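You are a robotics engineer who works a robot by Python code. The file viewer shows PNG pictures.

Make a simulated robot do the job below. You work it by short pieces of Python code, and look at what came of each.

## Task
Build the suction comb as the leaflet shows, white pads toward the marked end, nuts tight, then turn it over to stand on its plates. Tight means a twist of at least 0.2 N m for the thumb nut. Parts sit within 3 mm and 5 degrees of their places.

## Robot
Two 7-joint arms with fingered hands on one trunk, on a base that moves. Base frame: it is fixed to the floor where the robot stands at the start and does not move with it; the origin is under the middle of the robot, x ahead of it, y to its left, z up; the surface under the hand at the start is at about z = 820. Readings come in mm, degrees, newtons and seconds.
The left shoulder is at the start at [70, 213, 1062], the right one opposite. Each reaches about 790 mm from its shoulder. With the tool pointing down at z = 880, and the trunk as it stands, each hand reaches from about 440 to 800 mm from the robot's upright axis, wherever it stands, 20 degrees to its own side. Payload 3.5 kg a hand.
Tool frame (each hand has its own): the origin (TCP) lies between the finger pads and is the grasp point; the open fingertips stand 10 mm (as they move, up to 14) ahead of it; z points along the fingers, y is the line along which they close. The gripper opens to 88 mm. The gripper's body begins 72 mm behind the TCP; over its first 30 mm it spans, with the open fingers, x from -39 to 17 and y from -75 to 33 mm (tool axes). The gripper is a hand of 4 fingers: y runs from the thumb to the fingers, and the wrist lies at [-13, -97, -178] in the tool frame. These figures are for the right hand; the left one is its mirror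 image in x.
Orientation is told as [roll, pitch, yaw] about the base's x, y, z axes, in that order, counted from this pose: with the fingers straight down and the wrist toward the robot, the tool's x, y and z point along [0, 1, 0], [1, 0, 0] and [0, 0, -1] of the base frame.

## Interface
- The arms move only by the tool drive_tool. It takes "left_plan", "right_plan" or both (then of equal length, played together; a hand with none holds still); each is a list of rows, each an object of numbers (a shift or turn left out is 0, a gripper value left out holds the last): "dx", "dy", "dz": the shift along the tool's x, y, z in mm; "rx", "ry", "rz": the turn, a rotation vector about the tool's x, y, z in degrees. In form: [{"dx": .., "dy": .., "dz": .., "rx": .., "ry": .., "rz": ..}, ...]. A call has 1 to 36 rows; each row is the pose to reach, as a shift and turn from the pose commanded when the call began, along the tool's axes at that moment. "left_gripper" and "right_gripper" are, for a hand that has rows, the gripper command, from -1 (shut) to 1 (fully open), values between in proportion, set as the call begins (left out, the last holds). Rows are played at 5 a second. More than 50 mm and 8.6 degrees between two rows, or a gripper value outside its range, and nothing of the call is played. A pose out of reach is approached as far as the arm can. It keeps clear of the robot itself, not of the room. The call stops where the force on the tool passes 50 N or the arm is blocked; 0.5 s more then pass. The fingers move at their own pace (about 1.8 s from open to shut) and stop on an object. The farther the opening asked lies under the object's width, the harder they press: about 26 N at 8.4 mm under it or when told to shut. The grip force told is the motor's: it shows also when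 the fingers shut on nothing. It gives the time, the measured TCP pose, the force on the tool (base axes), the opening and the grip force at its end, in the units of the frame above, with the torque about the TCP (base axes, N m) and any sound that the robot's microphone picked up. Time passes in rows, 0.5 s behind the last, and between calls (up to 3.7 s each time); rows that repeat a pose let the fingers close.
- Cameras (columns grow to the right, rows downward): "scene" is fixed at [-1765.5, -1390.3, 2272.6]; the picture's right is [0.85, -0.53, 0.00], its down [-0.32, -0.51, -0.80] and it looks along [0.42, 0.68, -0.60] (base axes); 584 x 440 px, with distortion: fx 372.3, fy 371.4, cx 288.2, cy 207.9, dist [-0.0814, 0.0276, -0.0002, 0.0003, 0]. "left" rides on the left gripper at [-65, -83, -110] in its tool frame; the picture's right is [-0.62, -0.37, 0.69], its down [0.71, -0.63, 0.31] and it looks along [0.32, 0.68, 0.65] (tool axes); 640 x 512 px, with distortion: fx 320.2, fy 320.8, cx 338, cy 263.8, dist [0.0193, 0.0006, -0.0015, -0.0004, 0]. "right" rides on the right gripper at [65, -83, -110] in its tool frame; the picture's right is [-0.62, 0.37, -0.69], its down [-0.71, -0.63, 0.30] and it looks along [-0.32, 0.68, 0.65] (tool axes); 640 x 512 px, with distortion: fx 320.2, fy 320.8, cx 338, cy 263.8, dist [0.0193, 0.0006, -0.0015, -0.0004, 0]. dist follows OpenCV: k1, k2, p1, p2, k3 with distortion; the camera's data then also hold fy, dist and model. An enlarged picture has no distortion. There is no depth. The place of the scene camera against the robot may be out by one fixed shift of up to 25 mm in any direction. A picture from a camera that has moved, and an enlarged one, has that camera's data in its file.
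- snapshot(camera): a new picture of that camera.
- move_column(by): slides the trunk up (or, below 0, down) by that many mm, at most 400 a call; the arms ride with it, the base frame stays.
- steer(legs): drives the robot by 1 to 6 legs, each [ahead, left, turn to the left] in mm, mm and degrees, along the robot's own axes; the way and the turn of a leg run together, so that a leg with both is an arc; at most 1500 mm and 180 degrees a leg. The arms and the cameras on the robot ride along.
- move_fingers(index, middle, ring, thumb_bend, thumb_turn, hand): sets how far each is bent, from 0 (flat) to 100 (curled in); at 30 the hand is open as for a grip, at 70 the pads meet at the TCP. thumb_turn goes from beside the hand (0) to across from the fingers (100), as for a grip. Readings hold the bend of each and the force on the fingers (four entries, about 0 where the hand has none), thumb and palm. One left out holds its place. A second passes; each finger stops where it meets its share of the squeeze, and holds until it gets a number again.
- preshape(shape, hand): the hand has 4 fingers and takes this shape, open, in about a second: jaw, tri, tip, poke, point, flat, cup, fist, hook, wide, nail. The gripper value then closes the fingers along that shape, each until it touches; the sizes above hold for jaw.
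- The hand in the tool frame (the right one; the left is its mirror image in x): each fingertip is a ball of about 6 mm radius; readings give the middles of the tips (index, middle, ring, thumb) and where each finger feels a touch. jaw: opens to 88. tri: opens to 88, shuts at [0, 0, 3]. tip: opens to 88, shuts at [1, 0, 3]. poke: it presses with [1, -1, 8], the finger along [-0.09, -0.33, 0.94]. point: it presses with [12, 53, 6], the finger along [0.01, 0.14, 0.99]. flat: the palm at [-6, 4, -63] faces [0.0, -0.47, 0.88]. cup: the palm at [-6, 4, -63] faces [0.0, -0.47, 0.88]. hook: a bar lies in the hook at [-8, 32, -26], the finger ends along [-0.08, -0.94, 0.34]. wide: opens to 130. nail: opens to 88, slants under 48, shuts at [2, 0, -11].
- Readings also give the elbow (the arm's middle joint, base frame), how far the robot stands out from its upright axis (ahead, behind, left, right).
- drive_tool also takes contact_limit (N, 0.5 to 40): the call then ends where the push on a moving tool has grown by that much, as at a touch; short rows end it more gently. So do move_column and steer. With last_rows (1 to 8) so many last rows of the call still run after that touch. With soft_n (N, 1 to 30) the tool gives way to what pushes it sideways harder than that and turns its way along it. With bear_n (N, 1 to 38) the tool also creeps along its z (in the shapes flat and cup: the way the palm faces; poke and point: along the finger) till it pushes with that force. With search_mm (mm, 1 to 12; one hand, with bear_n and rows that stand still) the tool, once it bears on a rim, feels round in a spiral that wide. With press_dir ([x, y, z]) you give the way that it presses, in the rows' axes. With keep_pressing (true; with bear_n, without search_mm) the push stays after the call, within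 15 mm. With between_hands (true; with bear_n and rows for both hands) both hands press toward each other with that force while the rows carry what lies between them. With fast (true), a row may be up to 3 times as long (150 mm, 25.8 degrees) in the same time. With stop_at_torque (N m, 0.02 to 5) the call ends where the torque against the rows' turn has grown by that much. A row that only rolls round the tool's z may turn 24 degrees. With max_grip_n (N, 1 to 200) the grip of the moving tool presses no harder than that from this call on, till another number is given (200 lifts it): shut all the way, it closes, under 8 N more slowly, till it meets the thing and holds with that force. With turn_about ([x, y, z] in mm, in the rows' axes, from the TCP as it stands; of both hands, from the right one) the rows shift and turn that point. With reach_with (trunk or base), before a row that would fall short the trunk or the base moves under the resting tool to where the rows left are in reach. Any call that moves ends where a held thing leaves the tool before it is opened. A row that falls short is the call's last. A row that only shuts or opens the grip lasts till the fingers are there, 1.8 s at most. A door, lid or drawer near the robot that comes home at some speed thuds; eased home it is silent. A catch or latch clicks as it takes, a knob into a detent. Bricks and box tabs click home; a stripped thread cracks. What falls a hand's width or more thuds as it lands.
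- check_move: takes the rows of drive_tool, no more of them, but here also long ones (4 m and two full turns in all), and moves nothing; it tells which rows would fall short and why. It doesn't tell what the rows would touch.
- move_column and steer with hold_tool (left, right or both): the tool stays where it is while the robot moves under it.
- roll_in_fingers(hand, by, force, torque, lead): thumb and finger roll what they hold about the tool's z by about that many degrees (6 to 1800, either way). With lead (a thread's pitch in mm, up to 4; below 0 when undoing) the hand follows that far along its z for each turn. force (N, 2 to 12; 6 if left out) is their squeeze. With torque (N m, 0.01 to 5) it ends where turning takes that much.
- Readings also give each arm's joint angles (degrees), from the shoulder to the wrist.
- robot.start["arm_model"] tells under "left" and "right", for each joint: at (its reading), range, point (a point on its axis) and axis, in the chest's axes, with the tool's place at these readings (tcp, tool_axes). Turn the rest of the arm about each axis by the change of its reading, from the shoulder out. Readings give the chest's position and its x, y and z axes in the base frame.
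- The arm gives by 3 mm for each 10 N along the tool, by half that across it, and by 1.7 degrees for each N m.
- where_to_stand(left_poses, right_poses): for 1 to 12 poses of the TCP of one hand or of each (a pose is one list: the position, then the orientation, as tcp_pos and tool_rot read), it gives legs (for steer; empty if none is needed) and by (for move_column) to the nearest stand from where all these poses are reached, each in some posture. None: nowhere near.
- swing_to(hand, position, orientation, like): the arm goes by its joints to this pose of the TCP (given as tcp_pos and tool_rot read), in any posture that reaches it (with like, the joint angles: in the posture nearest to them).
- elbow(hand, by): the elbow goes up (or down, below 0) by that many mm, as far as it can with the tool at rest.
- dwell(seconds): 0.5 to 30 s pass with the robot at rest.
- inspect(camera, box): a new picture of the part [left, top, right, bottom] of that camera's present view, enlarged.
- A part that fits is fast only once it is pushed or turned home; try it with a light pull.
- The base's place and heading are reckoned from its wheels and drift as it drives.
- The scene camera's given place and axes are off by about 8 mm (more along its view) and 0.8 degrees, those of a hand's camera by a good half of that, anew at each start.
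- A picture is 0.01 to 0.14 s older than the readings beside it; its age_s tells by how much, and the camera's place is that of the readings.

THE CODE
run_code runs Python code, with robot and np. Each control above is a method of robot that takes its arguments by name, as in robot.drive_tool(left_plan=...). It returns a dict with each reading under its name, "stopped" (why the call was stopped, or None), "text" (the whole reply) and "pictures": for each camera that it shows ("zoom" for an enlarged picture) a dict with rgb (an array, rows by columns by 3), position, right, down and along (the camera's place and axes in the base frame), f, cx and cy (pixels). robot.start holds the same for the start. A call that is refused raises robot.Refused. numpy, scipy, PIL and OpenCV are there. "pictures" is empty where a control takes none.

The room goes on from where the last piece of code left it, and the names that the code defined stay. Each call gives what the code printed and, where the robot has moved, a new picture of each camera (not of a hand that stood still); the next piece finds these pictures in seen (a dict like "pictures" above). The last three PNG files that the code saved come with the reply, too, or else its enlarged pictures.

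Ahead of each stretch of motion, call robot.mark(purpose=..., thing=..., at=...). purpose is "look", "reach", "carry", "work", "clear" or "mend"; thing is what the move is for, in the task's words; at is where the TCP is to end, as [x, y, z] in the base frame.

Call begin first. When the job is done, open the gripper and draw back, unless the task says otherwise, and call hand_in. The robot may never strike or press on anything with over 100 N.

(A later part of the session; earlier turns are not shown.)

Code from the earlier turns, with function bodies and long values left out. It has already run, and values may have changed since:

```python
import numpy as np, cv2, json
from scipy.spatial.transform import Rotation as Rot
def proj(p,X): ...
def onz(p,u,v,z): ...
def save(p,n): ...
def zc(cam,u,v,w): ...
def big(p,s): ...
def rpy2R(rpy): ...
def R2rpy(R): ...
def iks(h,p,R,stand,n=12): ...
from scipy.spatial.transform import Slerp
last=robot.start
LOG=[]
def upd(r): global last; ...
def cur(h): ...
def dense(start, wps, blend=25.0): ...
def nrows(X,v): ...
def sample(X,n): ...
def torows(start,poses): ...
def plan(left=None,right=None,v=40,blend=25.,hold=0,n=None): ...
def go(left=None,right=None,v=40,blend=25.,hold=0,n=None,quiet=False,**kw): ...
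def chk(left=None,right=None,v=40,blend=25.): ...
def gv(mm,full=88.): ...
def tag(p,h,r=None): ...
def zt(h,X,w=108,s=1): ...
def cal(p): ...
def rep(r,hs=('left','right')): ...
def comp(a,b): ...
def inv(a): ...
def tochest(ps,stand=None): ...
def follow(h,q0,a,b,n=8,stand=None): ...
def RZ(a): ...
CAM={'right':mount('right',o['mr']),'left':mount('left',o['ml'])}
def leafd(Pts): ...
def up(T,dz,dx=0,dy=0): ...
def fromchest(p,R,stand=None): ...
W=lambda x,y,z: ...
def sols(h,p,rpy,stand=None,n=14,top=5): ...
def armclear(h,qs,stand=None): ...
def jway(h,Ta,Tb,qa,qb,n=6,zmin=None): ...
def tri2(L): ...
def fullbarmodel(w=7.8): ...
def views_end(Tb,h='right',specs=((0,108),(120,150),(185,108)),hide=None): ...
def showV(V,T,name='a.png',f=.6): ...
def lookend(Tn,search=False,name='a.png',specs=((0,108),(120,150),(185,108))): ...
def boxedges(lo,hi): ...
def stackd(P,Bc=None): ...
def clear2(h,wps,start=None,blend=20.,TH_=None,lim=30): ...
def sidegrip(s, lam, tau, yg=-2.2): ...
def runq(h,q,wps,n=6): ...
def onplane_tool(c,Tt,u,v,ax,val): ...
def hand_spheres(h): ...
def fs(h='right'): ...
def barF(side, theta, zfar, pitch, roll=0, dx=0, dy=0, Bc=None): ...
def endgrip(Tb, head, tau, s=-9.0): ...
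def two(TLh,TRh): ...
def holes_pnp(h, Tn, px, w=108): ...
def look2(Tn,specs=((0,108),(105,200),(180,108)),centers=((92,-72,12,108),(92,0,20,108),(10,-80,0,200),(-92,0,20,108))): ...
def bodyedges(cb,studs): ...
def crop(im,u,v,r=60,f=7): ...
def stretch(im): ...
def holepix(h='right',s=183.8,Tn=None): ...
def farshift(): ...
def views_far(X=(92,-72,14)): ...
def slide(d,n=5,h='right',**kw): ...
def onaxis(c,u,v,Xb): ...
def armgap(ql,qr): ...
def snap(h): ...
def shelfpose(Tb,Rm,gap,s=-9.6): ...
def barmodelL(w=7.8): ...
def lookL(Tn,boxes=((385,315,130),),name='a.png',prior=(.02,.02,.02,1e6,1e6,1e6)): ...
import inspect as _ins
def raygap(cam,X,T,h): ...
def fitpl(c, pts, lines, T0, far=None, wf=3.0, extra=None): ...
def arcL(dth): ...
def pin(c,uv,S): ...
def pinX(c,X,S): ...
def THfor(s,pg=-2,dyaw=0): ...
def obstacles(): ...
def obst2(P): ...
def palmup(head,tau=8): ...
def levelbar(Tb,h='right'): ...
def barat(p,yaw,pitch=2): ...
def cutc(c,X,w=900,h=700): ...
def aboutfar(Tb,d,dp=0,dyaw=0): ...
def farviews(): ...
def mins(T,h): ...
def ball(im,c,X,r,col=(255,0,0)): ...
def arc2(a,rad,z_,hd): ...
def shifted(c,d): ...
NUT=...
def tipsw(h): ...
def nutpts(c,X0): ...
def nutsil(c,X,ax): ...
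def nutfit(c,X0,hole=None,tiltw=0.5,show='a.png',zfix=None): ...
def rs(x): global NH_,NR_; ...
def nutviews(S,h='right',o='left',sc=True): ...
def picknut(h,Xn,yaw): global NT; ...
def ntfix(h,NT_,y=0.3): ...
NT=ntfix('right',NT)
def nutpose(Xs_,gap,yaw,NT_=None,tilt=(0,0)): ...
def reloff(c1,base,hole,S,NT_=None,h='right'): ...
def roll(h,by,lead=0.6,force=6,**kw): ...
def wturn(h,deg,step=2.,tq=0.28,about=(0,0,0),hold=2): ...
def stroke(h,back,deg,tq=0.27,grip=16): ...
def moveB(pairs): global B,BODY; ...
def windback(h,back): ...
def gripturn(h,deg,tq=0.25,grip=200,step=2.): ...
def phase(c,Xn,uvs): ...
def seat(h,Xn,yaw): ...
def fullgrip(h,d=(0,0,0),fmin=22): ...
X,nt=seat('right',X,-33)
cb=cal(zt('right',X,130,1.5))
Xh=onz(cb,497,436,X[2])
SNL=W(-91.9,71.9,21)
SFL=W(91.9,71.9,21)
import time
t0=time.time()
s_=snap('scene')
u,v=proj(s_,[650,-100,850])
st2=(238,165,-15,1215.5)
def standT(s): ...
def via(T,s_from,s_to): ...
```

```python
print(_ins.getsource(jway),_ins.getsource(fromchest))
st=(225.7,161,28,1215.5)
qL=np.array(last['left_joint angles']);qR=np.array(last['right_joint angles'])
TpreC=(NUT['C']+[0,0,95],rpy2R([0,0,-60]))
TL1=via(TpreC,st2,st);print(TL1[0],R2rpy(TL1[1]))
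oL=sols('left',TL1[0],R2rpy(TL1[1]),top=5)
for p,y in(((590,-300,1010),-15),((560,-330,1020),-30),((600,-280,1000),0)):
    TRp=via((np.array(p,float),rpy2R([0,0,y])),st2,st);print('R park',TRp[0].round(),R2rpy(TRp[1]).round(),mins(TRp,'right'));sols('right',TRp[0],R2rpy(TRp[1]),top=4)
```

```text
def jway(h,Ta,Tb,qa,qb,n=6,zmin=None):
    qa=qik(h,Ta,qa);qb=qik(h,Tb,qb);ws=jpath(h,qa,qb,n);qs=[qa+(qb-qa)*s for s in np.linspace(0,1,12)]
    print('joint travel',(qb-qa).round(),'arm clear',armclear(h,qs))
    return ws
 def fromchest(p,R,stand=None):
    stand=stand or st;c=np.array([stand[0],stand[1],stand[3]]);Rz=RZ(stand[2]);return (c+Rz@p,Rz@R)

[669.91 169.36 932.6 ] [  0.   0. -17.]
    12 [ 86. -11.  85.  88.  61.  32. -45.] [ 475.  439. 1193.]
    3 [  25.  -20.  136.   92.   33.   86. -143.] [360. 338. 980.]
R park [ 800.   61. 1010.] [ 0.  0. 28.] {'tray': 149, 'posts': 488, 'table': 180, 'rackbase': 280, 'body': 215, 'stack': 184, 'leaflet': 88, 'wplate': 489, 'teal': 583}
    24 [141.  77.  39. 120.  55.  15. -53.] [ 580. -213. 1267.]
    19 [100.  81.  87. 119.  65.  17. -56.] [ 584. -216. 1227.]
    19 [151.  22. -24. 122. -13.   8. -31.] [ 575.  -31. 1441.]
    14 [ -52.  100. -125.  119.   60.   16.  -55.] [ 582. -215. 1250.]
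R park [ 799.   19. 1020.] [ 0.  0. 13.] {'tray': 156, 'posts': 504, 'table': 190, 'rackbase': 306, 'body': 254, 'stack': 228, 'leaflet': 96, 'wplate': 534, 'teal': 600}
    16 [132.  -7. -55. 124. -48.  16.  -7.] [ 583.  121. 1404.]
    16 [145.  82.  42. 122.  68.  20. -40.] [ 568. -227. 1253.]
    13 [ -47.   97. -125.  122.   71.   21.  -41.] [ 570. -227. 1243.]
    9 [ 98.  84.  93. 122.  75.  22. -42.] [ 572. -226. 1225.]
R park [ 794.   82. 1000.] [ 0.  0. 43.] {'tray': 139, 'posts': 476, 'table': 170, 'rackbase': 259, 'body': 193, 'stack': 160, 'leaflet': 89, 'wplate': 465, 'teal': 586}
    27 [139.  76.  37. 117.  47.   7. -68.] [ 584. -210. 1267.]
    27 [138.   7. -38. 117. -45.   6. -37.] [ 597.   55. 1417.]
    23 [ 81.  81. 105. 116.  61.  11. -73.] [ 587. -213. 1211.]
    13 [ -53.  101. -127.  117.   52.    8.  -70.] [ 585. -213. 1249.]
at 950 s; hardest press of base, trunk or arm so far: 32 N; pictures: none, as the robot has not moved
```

```python
NLs=W(-91.9,71.9,18.3)
def camview(h,T,X):
    c,Rc=CAM[h];pos=T[0]+T[1]@c;Rw=T[1]@Rc;v=Rw.T@(X-pos);return pos.round(),(320*v[:2]/v[2]+[338,264]).round(),round(np.linalg.norm(v))
T0R=cur('right');TR1=(T0R[0]+[-3,-2,48],rpy2R([0,0,-43]))
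for p,rp in(((600,-270,1020),(55,0,-15)),((620,-260,1030),(60,0,-25)),((620,-270,1030),(70,0,-30)),((640,-260,1030),(70,0,-20)),((620,-260,1030),(70,-10,-20))):
    Tw=(np.array(p,float),rpy2R(rp));TRp=via(Tw,st2,st);print('R park',p,rp,'->',TRp[0].round(),R2rpy(TRp[1]).round(),{k:v for k,v in mins(TRp,'right').items() if v<120},camview('right',Tw,NLs),two((NUT['C'],rpy2R([0,0,-60])),Tw),two(TL1,TRp))
    runq('right',qR,[T0R,TR1,TRp],n=10)
```

```text
R park (600, -270, 1020) (55, 0, -15) -> [ 787.   90. 1020.] [55.  0. 28.] {'leaflet': 78} (array([ 509., -298., 1136.]), array([-106.,  318.]), 768) (np.float64(143.8), (np.int64(18), np.int64(2))) (np.float64(100.9), (np.int64(9), np.int64(2)))
   [718. 239. 912.] [  0.   0. -43.] [116  -9  32  99  64 -12  75] 18 9 0.0
   [ 787.   90. 1020.] [55.  0. 28.] [111  91  55 102  20 -30 -45] 156 16 0.0
R park (620, -260, 1030) (60, 0, -25) -> [ 795.  111. 1030.] [60.  0. 18.] {'leaflet': 80} (array([ 522., -281., 1141.]), array([-175.,  443.]), 751) (np.float64(143.7), (np.int64(18), np.int64(2))) (np.float64(97.5), (np.int64(10), np.int64(2)))
   [718. 239. 912.] [  0.   0. -43.] [116  -9  32  99  64 -12  75] 18 9 0.0
   [ 795.  111. 1030.] [60.  0. 18.] [111  92  53 109  12 -19 -35] 149 15 0.0
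R park (620, -270, 1030) (70, 0, -30) -> [ 802.  103. 1030.] [70.  0. 13.] {'leaflet': 75} (array([ 511., -298., 1129.]), array([-134.,  543.]), 765) (np.float64(151.3), (np.int64(18), np.int64(2))) (np.float64(106.4), (np.int64(10), np.int64(2)))
   [718. 239. 912.] [  0.   0. -43.] [116  -9  32  99  64 -12  75] 18 9 0.0
   [ 802.  103. 1030.] [70.  0. 13.] [108  93  46 107  -4 -20 -28] 157 14 0.0
R park (640, -260, 1030) (70, 0, -20) -> [ 810.  124. 1030.] [70.  0. 23.] {'leaflet': 56} (array([ 538., -307., 1129.]), array([-43., 457.]), 765) (np.float64(149.7), (np.int64(18), np.int64(2))) (np.float64(103.5), (np.int64(10), np.int64(2)))
   [718. 239. 912.] [  0.   0. -43.] [116  -9  32  99  64 -12  75] 18 9 0.0
   [ 810.  124. 1030.] [70.  0. 23.] [105  83  46  98  -9 -31 -25] 154 17 0.0
R park (620, -260, 1030) (70, -10, -20) -> [ 795.  111. 1030.] [ 70. -10.  23.] {'leaflet': 71} (array([ 503., -301., 1113.]), array([-68., 454.]), 765) (np.float64(143.4), (np.int64(18), np.int64(2))) (np.float64(97.7), (np.int64(10), np.int64(2)))
   [718. 239. 912.] [  0.   0. -43.] [116  -9  32  99  64 -12  75] 18 9 0.0
   [ 795.  111. 1030.] [ 70. -10.  23.] [105  87  41 100 -20 -31 -32] 177 14 0.0
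at 950 s; hardest press of base, trunk or arm so far: 32 N; pictures: none, as the robot has not moved
```

```python
for p,rp in(((620,-250,1030),(70,0,0)),((640,-240,1030),(70,10,-5)),((640,-240,1030),(80,10,-10)),((640,-240,1030),(75,20,-10))):
    Tw=(np.array(p,float),rpy2R(rp));TRp=via(Tw,st2,st);print('R park',p,rp,'->',TRp[0].round(),R2rpy(TRp[1]).round(),{k:v for k,v in mins(TRp,'right').items() if v<120},camview('right',Tw,NLs),two((NUT['C'],rpy2R([0,0,-60])),Tw)[0],two(TL1,TRp)[0])
    runq('right',qR,[T0R,TR1,TRp],n=10)
T0L=cur('left');TL0=(T0L[0]+[-8,0,62],T0L[1]);q1=runq('left',qL,[T0L,TL0])
TL1=via((NUT['C']+[0,0,115],rpy2R([0,0,-60])),st2,st)
wsL=jway('left',TL0,TL1,q1,np.array([86,-11,85,88,61,32,-45.]),n=6)
for T in wsL: print(T[0].round(),R2rpy(T[1]).round(),{k:v for k,v in mins(T,'left').items() if v<60})
print(clear2('left',[TL0]+list(wsL),lim=50))
```

```text
R park (620, -250, 1030) (70, 0, 0) -> [ 788.  118. 1030.] [70.  0. 43.] {'leaflet': 59} (array([ 540., -329., 1129.]), array([105., 326.]), 785) 138.5 91.2
   [718. 239. 912.] [  0.   0. -43.] [116  -9  32  99  64 -12  75] 18 9 0.0
   [ 788.  118. 1030.] [70.  0. 43.] [ 99  76  51  84  -9 -56 -27] 166 19 0.0
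R park (640, -240, 1030) (70, 10, -5) -> [ 796.  139. 1030.] [70. 10. 38.] {'leaflet': 54} (array([ 572., -313., 1141.]), array([ 81., 342.]), 768) 137.2 87.9
   [718. 239. 912.] [  0.   0. -43.] [116  -9  32  99  64 -12  75] 18 9 0.0
   [ 796.  139. 1030.] [70. 10. 38.] [103  74  52  87   3 -49 -23] 145 22 0.0
R park (640, -240, 1030) (80, 10, -10) -> [ 796.  139. 1030.] [80. 10. 33.] {'leaflet': 55} (array([ 560., -322., 1126.]), array([113., 407.]), 773) 137.0 87.4
   [718. 239. 912.] [  0.   0. -43.] [116  -9  32  99  64 -12  75] 18 9 0.0
   [ 796.  139. 1030.] [80. 10. 33.] [ 97  76  49  89 -16 -45  -9] 149 20 0.0
R park (640, -240, 1030) (75, 20, -10) -> [ 796.  139. 1030.] [75. 20. 33.] {'leaflet': 57} (array([ 581., -318., 1143.]), array([ 98., 374.]), 771) 138.0 88.1
   [718. 239. 912.] [  0.   0. -43.] [116  -9  32  99  64 -12  75] 18 9 0.0
   [ 796.  139. 1030.] [75. 20. 33.] [104  76  52  89   6 -46 -12] 132 23 0.0
   [680. 397. 948.] [  0.  82. 166.] [ 82  34  77 113  33  34 108] 12 31 0.0
joint travel [   6.  -45.   10.  -25.   31.   -3. -150.] arm clear {}
[679. 397. 948.] [  0.  82. 166.] {}
[695. 348. 954.] [-58.  66.  86.] {'stack': 56}
[701. 300. 956.] [-57.  46.  64.] {'stack': 45}
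[698. 257. 954.] [-48.  27.  47.] {'stack': 44}
[690. 221. 951.] [-35.  12.  28.] {'stack': 47}
[680. 193. 950.] [-18.   2.   6.] {}
[670. 169. 953.] [  0.  -0. -17.] {}
{('hand', 'table'): (np.float64(34.7), 0.0, 6), ('hand', 'rackbase'): (np.float64(20.1), 0.0, 11), ('hand', 'body'): (np.float64(30.6), 0.0, 0), ('hand', 'stack'): (np.float64(44.4), 0.55, 3)}
at 950 s; hardest press of base, trunk or arm so far: 32 N; pictures: none, as the robot has not moved
```

```python
TparkW=(np.array([625,-250,1030.]),rpy2R([75,20,-10]));TRp=via(TparkW,st2,st)
Ta=(T0R[0]+[-0.5,0,0],rpy2R([1,-1,-50]));TR1=(T0R[0]+[-5,-4,45],rpy2R([0,0,-40]));TR2=(np.array([735,185,985.]),rpy2R([25,5,-15]))
XR=dense(Ta,[TR1,TR2,TRp],20);print(len(XR),clear2('right',[TR1,TR2,TRp],start=Ta,lim=40))
slr=Slerp([0,1],Rot.from_matrix([T0R[1],Ta[1]]))
pre=[(T0R[0]+(Ta[0]-T0R[0])*s,slr(s).as_matrix()) for s in(0.13,0.33,0.62,1.0)]
nR=nrows(XR,42);PR=pre+sample(XR,nR);print(nR)
XL=dense(T0L,[TL0]+list(wsL[1:]),20);nL=nrows(XL,44);print(len(XL),nL)
N=36
PL=[T0L]*3+sample(XL,N-3);PR=pre+sample(XR,26);PR+=[PR[-1]]*(N-len(PR))
ql,qr=qL.copy(),qR.copy();pl_,pr_=T0L,T0R
for i in range(N):
    ql,_,ml,el_=follow('left',ql,pl_,PL[i],2);qr,_,mr,er_=follow('right',qr,pr_,PR[i],2);pl_,pr_=PL[i],PR[i]
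    if i%3==2: print(i,PL[i][0].round(),PR[i][0].round(),two(PL[i],PR[i])[0],armgap(ql,qr),round(ml),round(mr),ql.round(),qr.round())
plan1=dict(left_plan=torows(T0L,PL),right_plan=torows(T0R,PR))
print(robot.check_move(**plan1)['text'])
```

```text
568 {('hand', 'tray'): (np.float64(31.8), 0.0, 6), ('hand', 'table'): (np.float64(33.6), 0.0, 1), ('hand', 'body'): (np.float64(1.9), 0.0, 0), ('hand', 'stack'): (np.float64(20.1), 0.0, 5)}
17
1033 27
2 [688. 397. 886.] [721. 241. 864.] 60.7 59 39 10 [ 74.  32.  74. 105.  21.  34.  96.] [106. -13.  29.  86.  66. -17.  82.]
5 [680. 396. 943.] [719. 240. 881.] 38.8 63 31 12 [ 82.  34.  77. 113.  32.  34. 106.] [110. -10.  31.  94.  65. -11.  78.]
8 [689. 367. 952.] [720. 226. 924.] 52.4 74 32 19 [ 87.  29.  72. 111.  33.  33.  95.] [121.  -2.  33. 111.  61.   1.  74.]
11 [696. 337. 954.] [727. 206. 955.] 86.2 112 35 19 [ 92.  22.  68. 109.  32.  31.  82.] [128.  12.  31. 125.  54.  18.  68.]
14 [700. 307. 955.] [735. 185. 984.] 102.5 154 37 11 [ 95.  17.  66. 107.  33.  29.  69.] [133.  36.  32. 133.  50.  32.  45.]
17 [700. 279. 955.] [748. 171. 995.] 98.9 194 35 13 [ 97.  12.  66. 104.  35.  28.  54.] [121.  70.  52. 130.  47.  26.  10.]
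20 [697. 252. 954.] [ 760.  157. 1005.] 103.0 228 30 21 [ 97.   7.  68. 102.  39.  27.  39.] [110.  82.  63. 122.  38.   7.  -9.]
23 [692. 230. 952.] [ 773.  143. 1015.] 109.8 258 26 32 [97.  3. 71. 99. 43. 26. 22.] [105.  85.  64. 110.  30. -14. -17.]
26 [686. 210. 951.] [ 785.  128. 1025.] 115.4 285 22 45 [97. -1. 73. 97. 46. 25.  6.] [101.  82.  62.  97.  20. -36. -19.]
29 [680. 192. 950.] [ 792.  121. 1030.] 106.2 284 17 54 [ 97.  -6.  74.  94.  50.  25. -10.] [ 99.  79.  60.  90.  12. -47. -17.]
32 [673. 177. 952.] [ 792.  121. 1030.] 90.9 264 13 54 [ 98. -10.  76.  92.  53.  24. -26.] [100.  79.  58.  90.  12. -47. -17.]
35 [670. 169. 953.] [ 792.  121. 1030.] 87.2 253 10 54 [ 98. -13.  77.  90.  55.  23. -35.] [100.  79.  58.  90.  12. -47. -16.]
left hand would fall short: row 35, 36 (row 35: the arm would meet the robot's body; short by 1.0 mm and 124.0 degrees; the last pose is in reach with the trunk moved by -350.0 mm; with reach_with the robot looks for a place from which the rows are in reach)
left fingertips at the last pose, as now bent (base frame): [[683.0, 165.0, 948.0], [670.0, 176.0, 992.0], [672.0, 191.0, 998.0], [658.0, 173.0, 949.0]]
right fingertips at the last pose, as now bent (base frame): [[802.0, 132.0, 1031.0], [798.0, 125.0, 1018.0], [818.0, 67.0, 1025.0], [779.0, 113.0, 1032.0]]
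at 950 s; hardest press of base, trunk or arm so far: 32 N; pictures: scene
```

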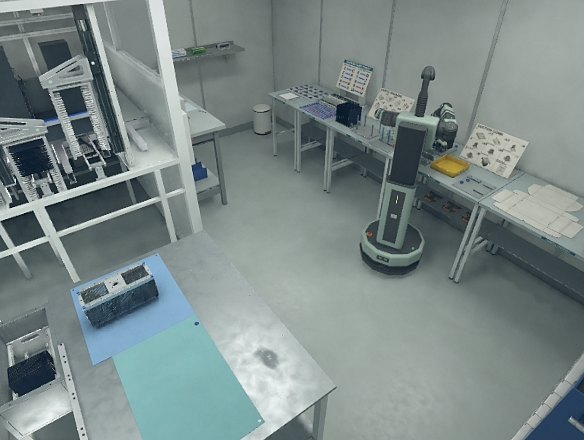

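```python
XL=dense(T0L,[TL0]+list(wsL[1:-1]),20);nL=nrows(XL,44)
N=31
PL=[T0L]*3+sample(XL,N-3);PR=pre+sample(XR,24);PR+=[PR[-1]]*(N-len(PR))
print(nL,np.degrees(Rot.from_matrix(T0L[1].T@PL[-1][1]).magnitude()),min(two(a,b)[0] for a,b in zip(PL,PR)))
plan1=dict(left_plan=torows(T0L,PL),right_plan=torows(T0R,PR))
t_=robot.check_move(**plan1)['text'];print(t_)
if 'short' not in t_.split('\n')[0] or 'no row' in t_ or 'none' in t_.split('\n')[0]:
    robot.mark(purpose='clear',thing='thumb nut',at=[round(float(x)) for x in TRp[0]])
    r=upd(robot.drive_tool(**plan1,left_gripper=gv(33),right_gripper=gv(38)));rep(r);fs('right')
```

```text
23 151.97323315225805 39.2
every row is in reach
left fingertips at the last pose, as now bent (base frame): [[693.0, 192.0, 946.0], [678.0, 211.0, 986.0], [673.0, 226.0, 987.0], [667.0, 189.0, 948.0]]
right fingertips at the last pose, as now bent (base frame): [[802.0, 132.0, 1031.0], [798.0, 125.0, 1018.0], [818.0, 67.0, 1025.0], [779.0, 113.0, 1032.0]]
t 956.9 stopped: None 
  left [682.0, 192.1, 949.9] [-18.4, 2.2, 6.5] F [0.0, 0.6, -0.6] T [-0.01, 0.01, 0.0] op 30.6 gf 0.1 q [112, -13, 58, 97, 35, 18, 5]
  right [791.1, 120.2, 1029.5] [75.4, 20.1, 32.5] F [-0.4, -0.5, -0.2] T [-0.03, 0.0, 0.01] op 38.2 gf 0.1 q [126, 72, 18, 91, -15, -46, -2]
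  >> ['hardest press of base, trunk or arm so far: 32 N']
  t 956.9 [52.0, 53.0, 95.0, 51.0, 100.0] [[7.6, 25.3, 3.2], [-8.3, 25.1, 2.9], [-20.6, -5.9, -47.2], [0.0, -25.8, 2.9]] 38.2 0.1 [0.0, 0.0, 0.0, 0.1, 0.0, 0.0]
at 957 s; hardest press of base, trunk or arm so far: 32 N; pictures: scene, right, left
```

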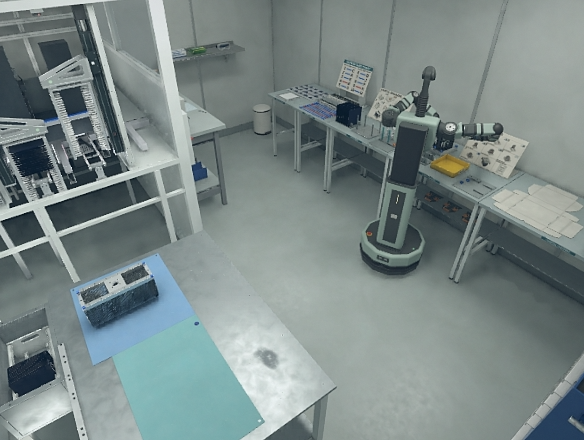

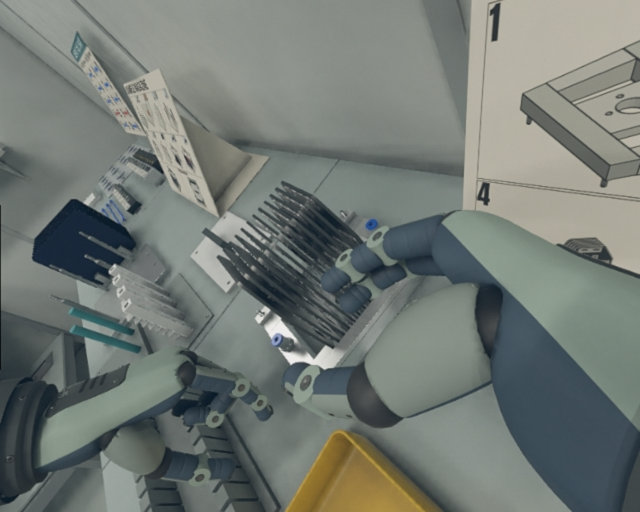

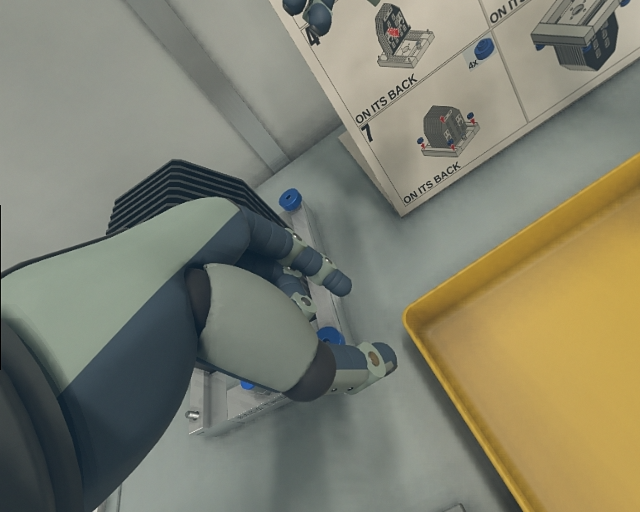

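```python
zR_=cal(tag(zc('right',300,275,240),'right'));save(big(zR_,1.7),'a.png')
zL_=cal(tag(zc('left',560,50,160),'left'));save(big(zL_,1.4),'b.png')
zL2=cal(tag(zc('left',450,120,140),'left'));save(big(zL2,1.4),'c.png')
```

```text
at 957 s; hardest press of base, trunk or arm so far: 32 N; pictures: a.png, b.png, c.png
```

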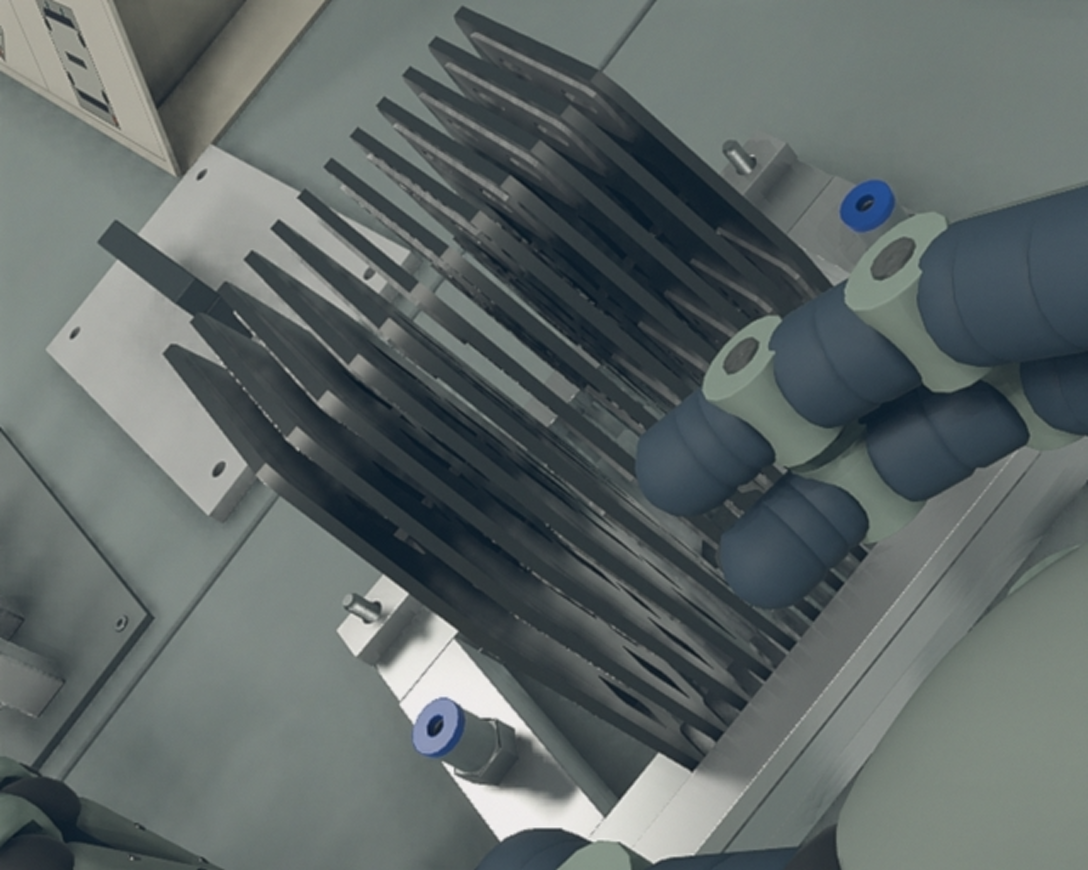

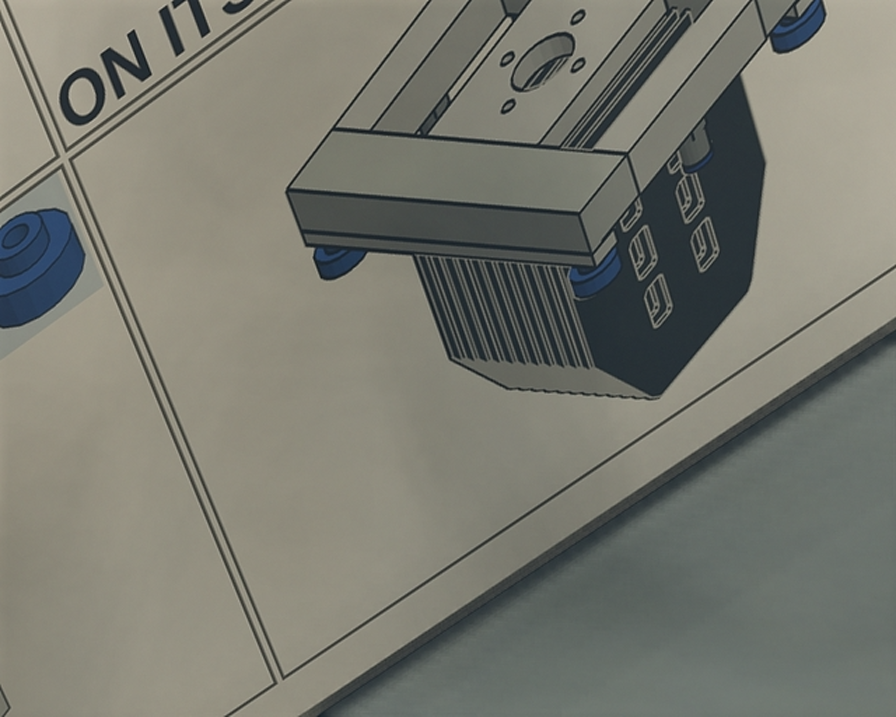

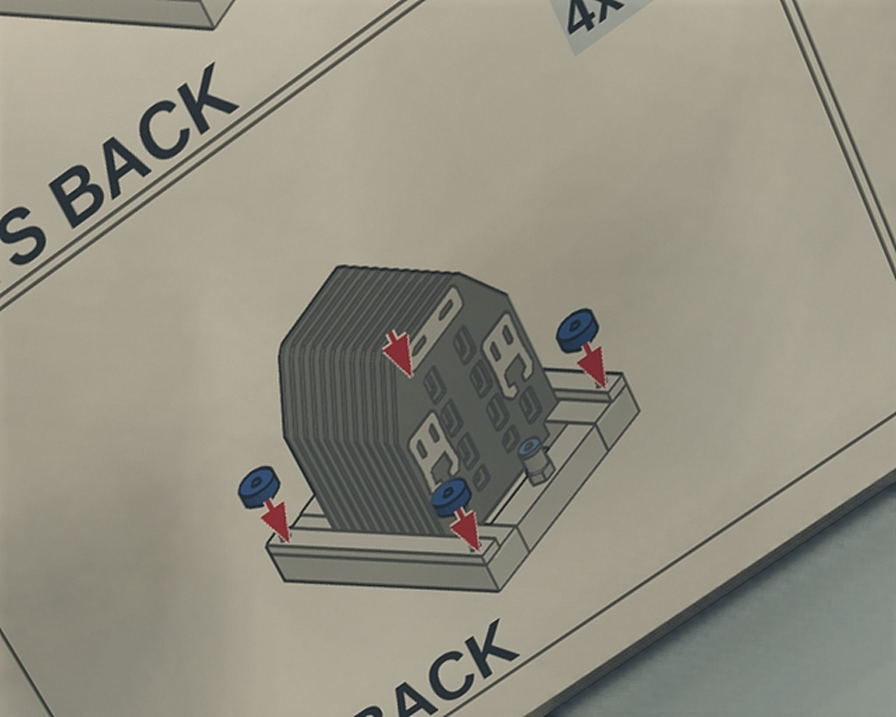

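```python
S_=sorted({tuple(np.round(l['robot x, y, heading'])) for l in LOG if 'robot x, y, heading' in l});print(S_)
TLn,TRn=cur('left'),cur('right');ql=np.array(last['left_joint angles']);qr=np.array(last['right_joint angles'])
for s in np.linspace(0,1,6):
    ss=tuple(np.array(st)+(np.array(st2)-st)*s)
    a,b=via(TLn,st,ss),via(TRn,st,ss);print(a[0].round(),b[0].round(),{k:v for k,v in mins(a,'left').items() if v<80},{k:v for k,v in mins(b,'right').items() if v<80},armclear('right',[qr],ss),armclear('left',[ql],ss))
```

```text
[(np.float64(1.0), np.float64(0.0), np.float64(-0.0)), (np.float64(226.0), np.float64(161.0), np.float64(28.0))]
[682. 192. 950.] [ 791.  120. 1030.] {'tray': 73, 'stack': 65} {'leaflet': 63} {} {}
[684. 124. 950.] [ 781.   37. 1030.] {'tray': 72} {} {} {}
[676.  57. 950.] [ 759.  -44. 1030.] {'tray': 72} {} {} {}
[657.  -7. 950.] [ 724. -119. 1030.] {'tray': 72} {} {} {}
[630. -68. 950.] [ 679. -189. 1030.] {} {} {} {}
[ 593. -123.  950.] [ 624. -250. 1030.] {} {} {} {}
at 957 s; hardest press of base, trunk or arm so far: 32 N; pictures: none, as the robot has not moved
```

```python
st2=(225.8,161,-15,1215.5)
for nm in 'BC':
    print(nm);sols('left',NUT[nm],[0,0,-60],stand=st2,top=1)
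for y in(58,25):
    print('NL',y);sols('left',W(-91.9,71.9,20),[0,0,y],stand=st2,top=1)
for y in(-36,-70):
    print('FL',y);sols('left',W(91.9,71.9,20),[0,0,y],stand=st2,top=1)
sceneA=snap('scene')
```

```text
B
    16 [  37.   -7.  108.   89.   42.   69. -102.] [508. 242. 992.]
C
    14 [ 73.  -9.  78.  80.  45.  37. -62.] [ 591.  208. 1126.]
NL 58
    32 [115.  12.  10. 112.  48.  11.  69.] [ 625.  330. 1315.]
NL 25
    25 [110.  50.  34. 119.  57.  43.  14.] [ 593.  505. 1263.]
FL -36
    60 [101.  39.  16.  62. -10. -18. -56.] [ 620.  460. 1235.]
FL -70
    24 [  81.   36.   48.   26.   11.  -58. -105.] [ 624.  434. 1160.]
at 957 s; hardest press of base, trunk or arm so far: 32 N; pictures: none, as the robot has not moved
```

```python
robot.mark(purpose='reach',thing='thumb nut',at=[569,-132,838])
d=np.array([238-225.8,165-161.]);hm=np.radians(28-21.5);leg=[float(d@[np.cos(hm),np.sin(hm)]),float(d@[-np.sin(hm),np.cos(hm)]),-43.];print(leg)
r=upd(robot.steer(legs=[leg]));rep(r);print(r['robot x, y, heading'],r['chest position'],r['chest axes'])
```

```text
[12.574389494325983, 2.5932082147378894, -43.0]
t 959.7 stopped: None 
  left [592.0, -124.6, 948.9] [-18.2, 2.4, -36.2] F [0.3, -0.4, -0.2] T [0.01, 0.05, -0.01] op 30.6 gf 0.1 q [112, -13, 58, 97, 35, 18, 5]
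  right [623.5, -252.4, 1028.3] [75.3, 19.8, -10.3] F [-0.1, -0.6, -0.1] T [-0.02, -0.01, 0.0] op 38.2 gf 0.0 q [126, 72, 18, 91, -15, -46, -2]
  >> ['hardest press of base, trunk or arm so far: 32 N']
[236.8, 163.3, -14.9] [236.4, 160.8, 1216.5] [[0.9658, -0.2594, -0.003], [0.2594, 0.9658, 0.0026], [0.0022, -0.0033, 1.0]]
at 960 s; hardest press of base, trunk or arm so far: 32 N; pictures: scene, right, left
```

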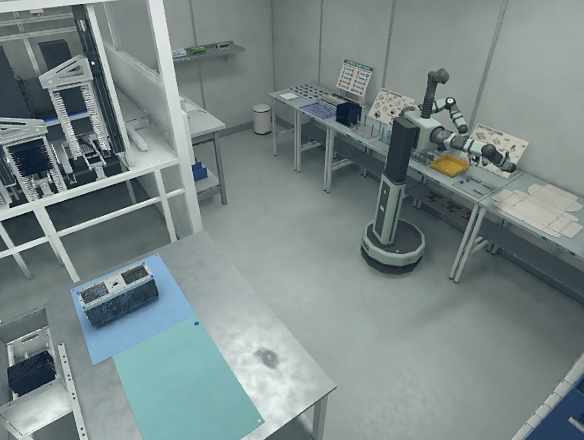

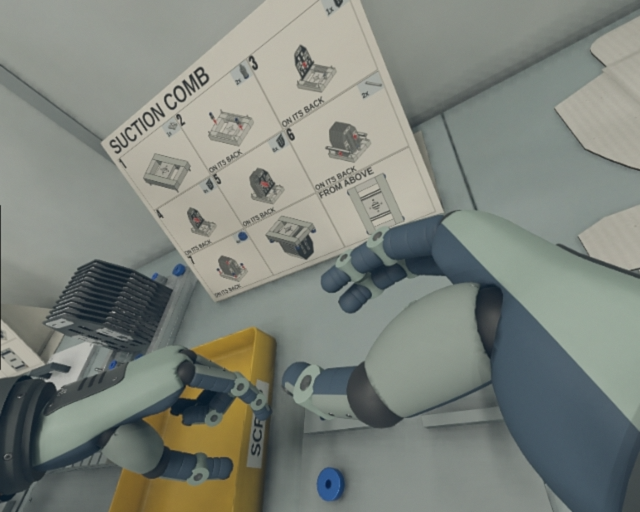

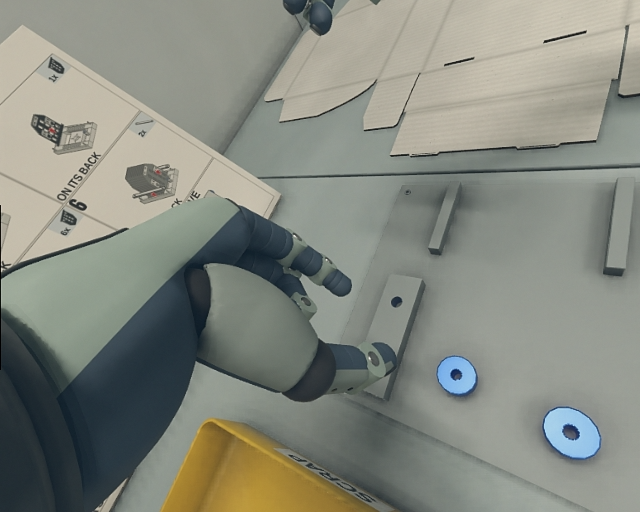

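```python
st=(236.8,163.3,-14.9,1216.)
cC=cal(zt('left',NUT['C'],106,1.5));cB=cal(zt('left',NUT['B'],106,1.5));cCr=cal(zt('right',NUT['C'],106,1.5))
sL=cal(tag(snap('left'),'left'));sR=cal(tag(snap('right'),'right'))
print(onz(sL,457,375,837.6),onz(sL,571,432,837.6),onz(sR,330,483,837.6),tri2([(sL,(457,375)),(sR,(330,483))]))
save(cC,'a.png');save(cCr,'b.png')
```

```text
[ 566.12 -132.3   837.6 ] [ 502.3  -125.73  837.6 ] [ 568.51 -134.79  837.6 ] (array([ 567.77, -132.65,  833.82]), [0.8, 0.8])
at 960 s; hardest press of base, trunk or arm so far: 32 N; pictures: a.png, b.png
```

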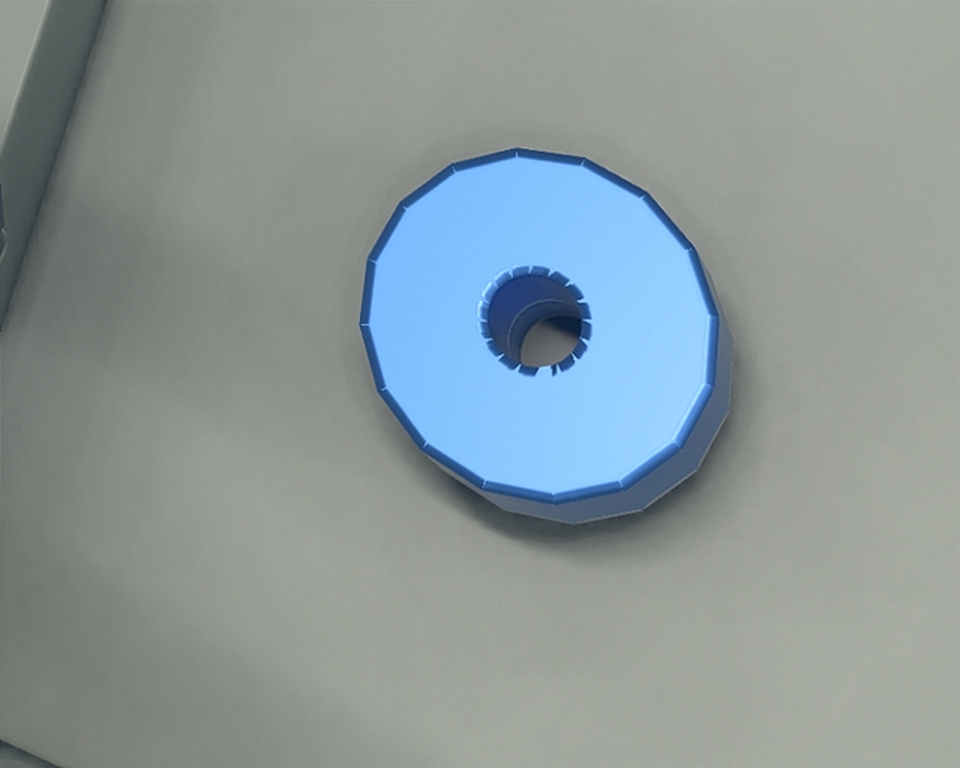

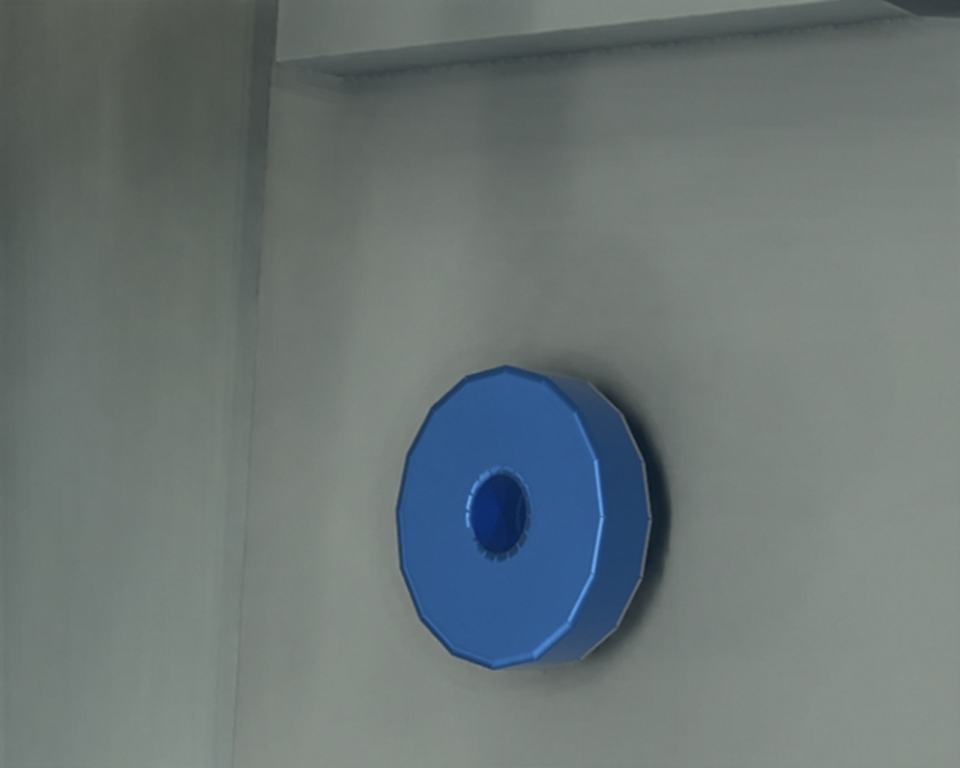

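```python
XC=np.array([566.8,-132.6,837.6]);ql=np.array(last['left_joint angles'])
for y in(-30,-40,-50,-60):
    Rg=rpy2R([0,0,y]);print(y);runq('left',ql,[cur('left'),(XC+[0,0,28],Rg),(XC+[0,0,-2],Rg)])
    print(robot.check_move(**plan(left=[(XC+[0,0,28],Rg),(XC+[0,0,-2],Rg)]))['text'].split('\n')[0])
```

```text
-30
   [ 567. -133.  866.] [  0.   0. -30.] [ 65 -21  94  70  76  62 -27] 56 2 0.0
   [ 567. -133.  836.] [  0.   0. -30.] [ 45 -14 105  75  45  79 -71] 45 3 0.0
every row is in reach
-40
   [ 567. -133.  866.] [  0.   0. -40.] [ 76 -19  80  77  65  46 -27] 37 4 0.0
   [ 567. -133.  836.] [  0.   0. -40.] [ 58 -14  94  75  57  62 -55] 27 5 0.0
every row is in reach
-50
   [ 567. -133.  866.] [  0.   0. -50.] [ 77 -14  80  81  57  42 -41] 45 9 0.0
   [ 567. -133.  836.] [  0.   0. -50.] [ 64 -11  87  78  52  51 -59] 18 10 0.0
every row is in reach
-60
   [ 567. -133.  866.] [  0.   0. -60.] [ 78 -11  78  83  50  36 -53] 57 12 0.0
   [ 567. -133.  836.] [  0.   0. -60.] [ 68  -9  83  80  46  42 -66] 13 13 0.0
every row is in reach
at 960 s; hardest press of base, trunk or arm so far: 32 N; pictures: scene
```

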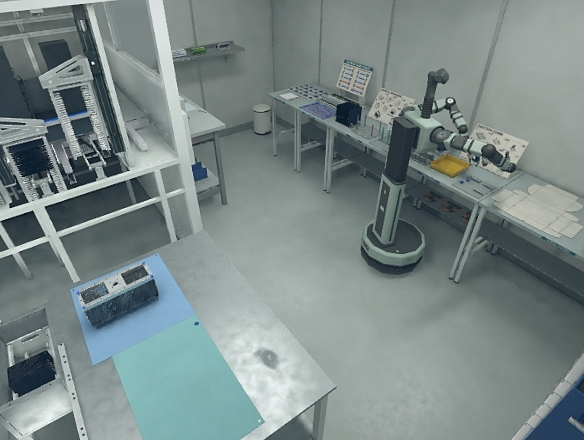

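```python
YW=-50;Rg=rpy2R([0,0,YW])
robot.mark(purpose='reach',thing='thumb nut',at=[567,-133,836])
r=go(left=[(XC+[0,0,32],Rg)],v=30,hold=1);fs('left')
c=cal(zt('left',XC,106,1.5));X,ax,tl=nutfit(c,XC,tiltw=5);print(X,tl);X2,_,_=nutfit(c,XC,tiltw=5,zfix=837.3,show=None);print(X2)
```

```text
t 961.5 stopped: None 
  left [567.1, -131.6, 871.7] [0.0, -0.2, -50.1] F [-0.4, 0.5, 0.8] T [-0.01, 0.0, -0.01] op 30.6 gf 0.1 q [96, -22, 61, 85, 47, 28, -19]
  >> ['hardest press of base, trunk or arm so far: 32 N']
  t 961.5 [55.0, 93.0, 95.0, 56.0, 100.0] [[0.9, 22.2, 4.1], [6.4, -2.8, -40.0], [21.1, -5.8, -46.4], [0.3, -23.8, 2.2]] 30.6 0.1 [0.0, 0.0, 0.0, 0.1, 0.0, 0.0]
[ 567.78 -131.93  836.86] [-0.2 -0. ]
[ 567.51 -131.84  837.29]
at 962 s; hardest press of base, trunk or arm so far: 32 N; pictures: scene, left, a.png
```

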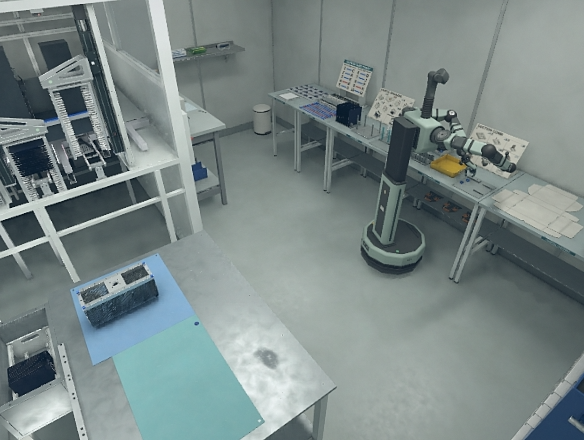

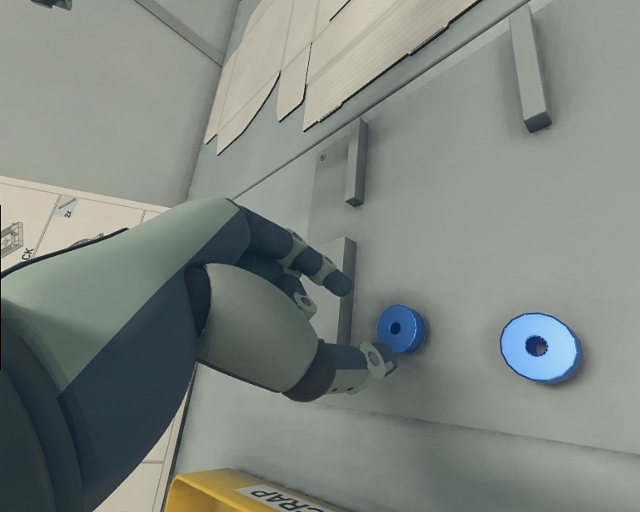

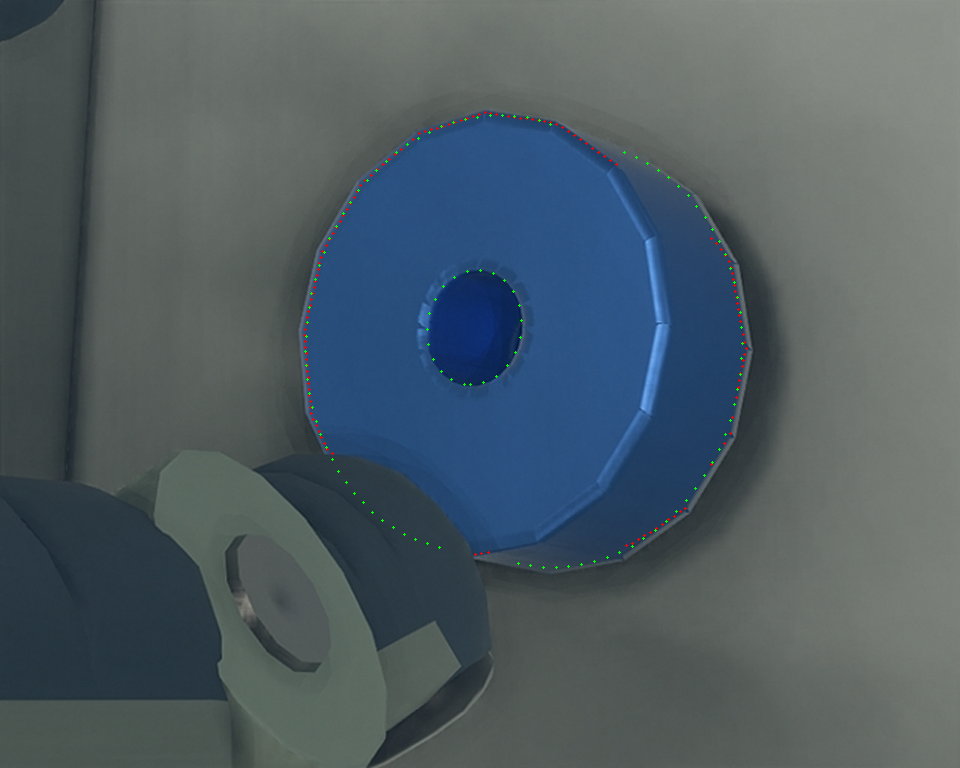

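```python
XC=np.array([567.5,-131.8,837.3])
c=picknut('left',XC,YW);print(ntfix('left',NT,y=-0.5))
```

```text
t 963.0 stopped: None 
  left [567.8, -130.4, 834.3] [0.0, 0.1, -50.0] F [0.1, 0.2, 0.2] T [0.02, 0.01, 0.0] op 30.6 gf 0.1 q [84, -19, 64, 80, 47, 35, -31]
  >> ['hardest press of base, trunk or arm so far: 32 N']
before closing [-0.29  1.21 -2.36] [0.  0.1]
t 964.9 stopped: None 
  left [567.6, -132.5, 835.0] [-0.1, 0.0, -50.0] F [-0.4, 0.5, 0.1] T [-0.03, -0.03, -0.02] op 19.4 gf 4.9 q [83, -18, 65, 80, 48, 36, -32]
  >> ['hardest press of base, trunk or arm so far: 32 N']
  t 964.9 [60.0, 99.0, 100.0, 61.0, 100.0] [[0.5, 15.4, 3.5], [6.5, -3.1, -48.2], [21.0, -6.4, -51.8], [0.3, -15.7, 1.8]] 19.4 4.9 [4.7, 0.0, 0.0, 0.0, 4.8, 0.1]
held [ 568.83 -133.32  836.71] [-0.1 -0. ] [ 0.41  1.42 -1.71]
[-1.01 -0.5  -4.12]
at 965 s; hardest press of base, trunk or arm so far: 32 N; pictures: scene, left, a.png
```

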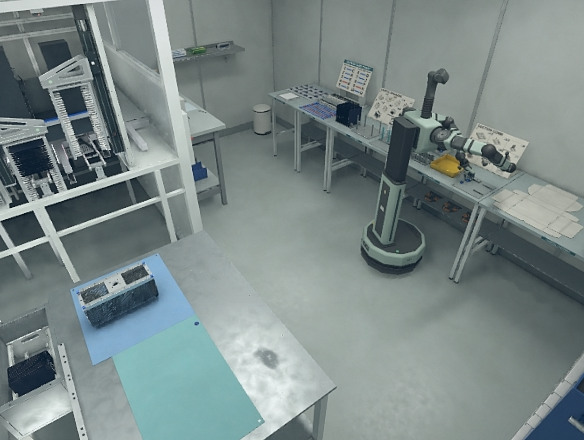

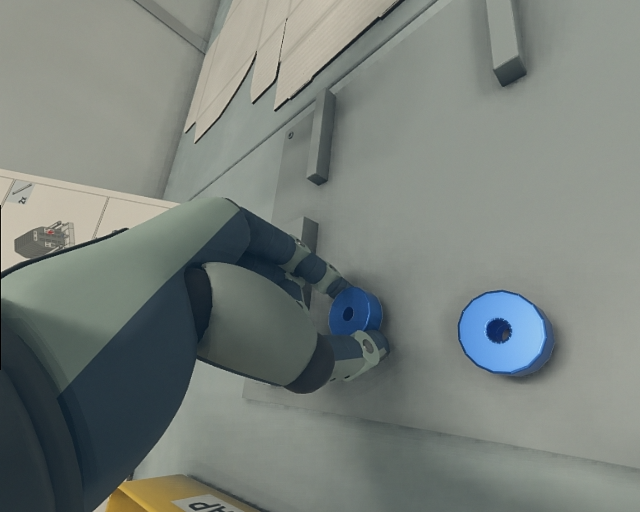

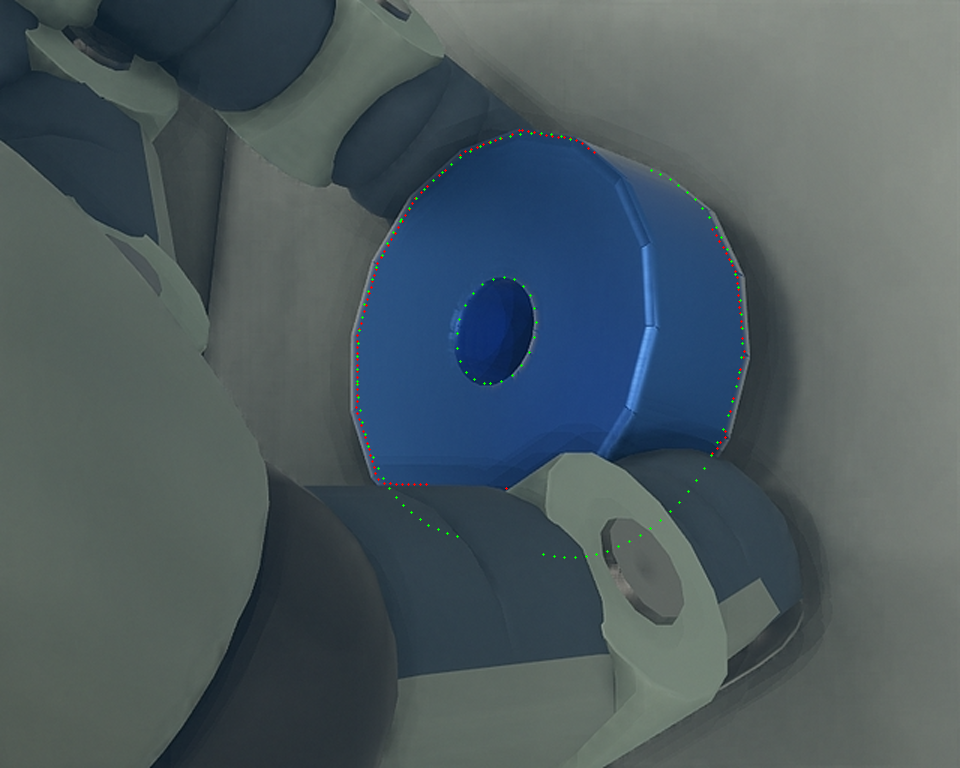

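```python
NT=np.array([-0.3,0.3,-3.0]);T0=cur('left');ql=np.array(last['left_joint angles'])
Tn=nutpose(NLs,14,45)
wp=[up(T0,25),(np.array([585,-100,915.]),rpy2R([0,0,-47])),(np.array([665,120,935.]),rpy2R([0,0,-12])),(np.array([700,320,935.]),rpy2R([0,0,32])),(Tn[0]+[-6,-2,26],Tn[1]),Tn]
runq('left',ql,[T0]+wp);print(clear2('left',wp,lim=40));chk(left=wp,v=34,blend=20)
```

```text
[ 568. -132.  860.] [ -0.   0. -50.] [ 69 -12  87  80  58  49 -51] 24 9 0.0
   [ 585. -100.  915.] [  0.   0. -47.] [ 93 -11  74  93  61  33 -22] 29 12 0.0
   [665. 120. 935.] [  0.   0. -12.] [120   3  47 126  58  29  29] 51 15 0.0
   [700. 320. 935.] [ 0.  0. 32.] [129  12  21 133  55  22  58] 34 11 0.0
   [722. 383. 913.] [ 0.  0. 45.] [126  16  11 125  50  20  58] 10 12 0.0
   [728. 385. 887.] [ 0.  0. 45.] [121  16  11 121  48  22  58] 5 19 0.0
{('hand', 'table'): (np.float64(5.0), 0.0, 1), ('hand', 'stack'): (np.float64(17.8), 1.0, 5), ('hand', 'body'): (np.float64(25.4), 1.0, 0)}
rows 23
every row is in reach
left fingertips at the last pose, as now bent (base frame): [[740.0, 396.0, 884.0], [721.0, 387.0, 936.0], [709.0, 395.0, 940.0], [717.0, 373.0, 886.0]]
at 965 s; hardest press of base, trunk or arm so far: 32 N; pictures: scene
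```

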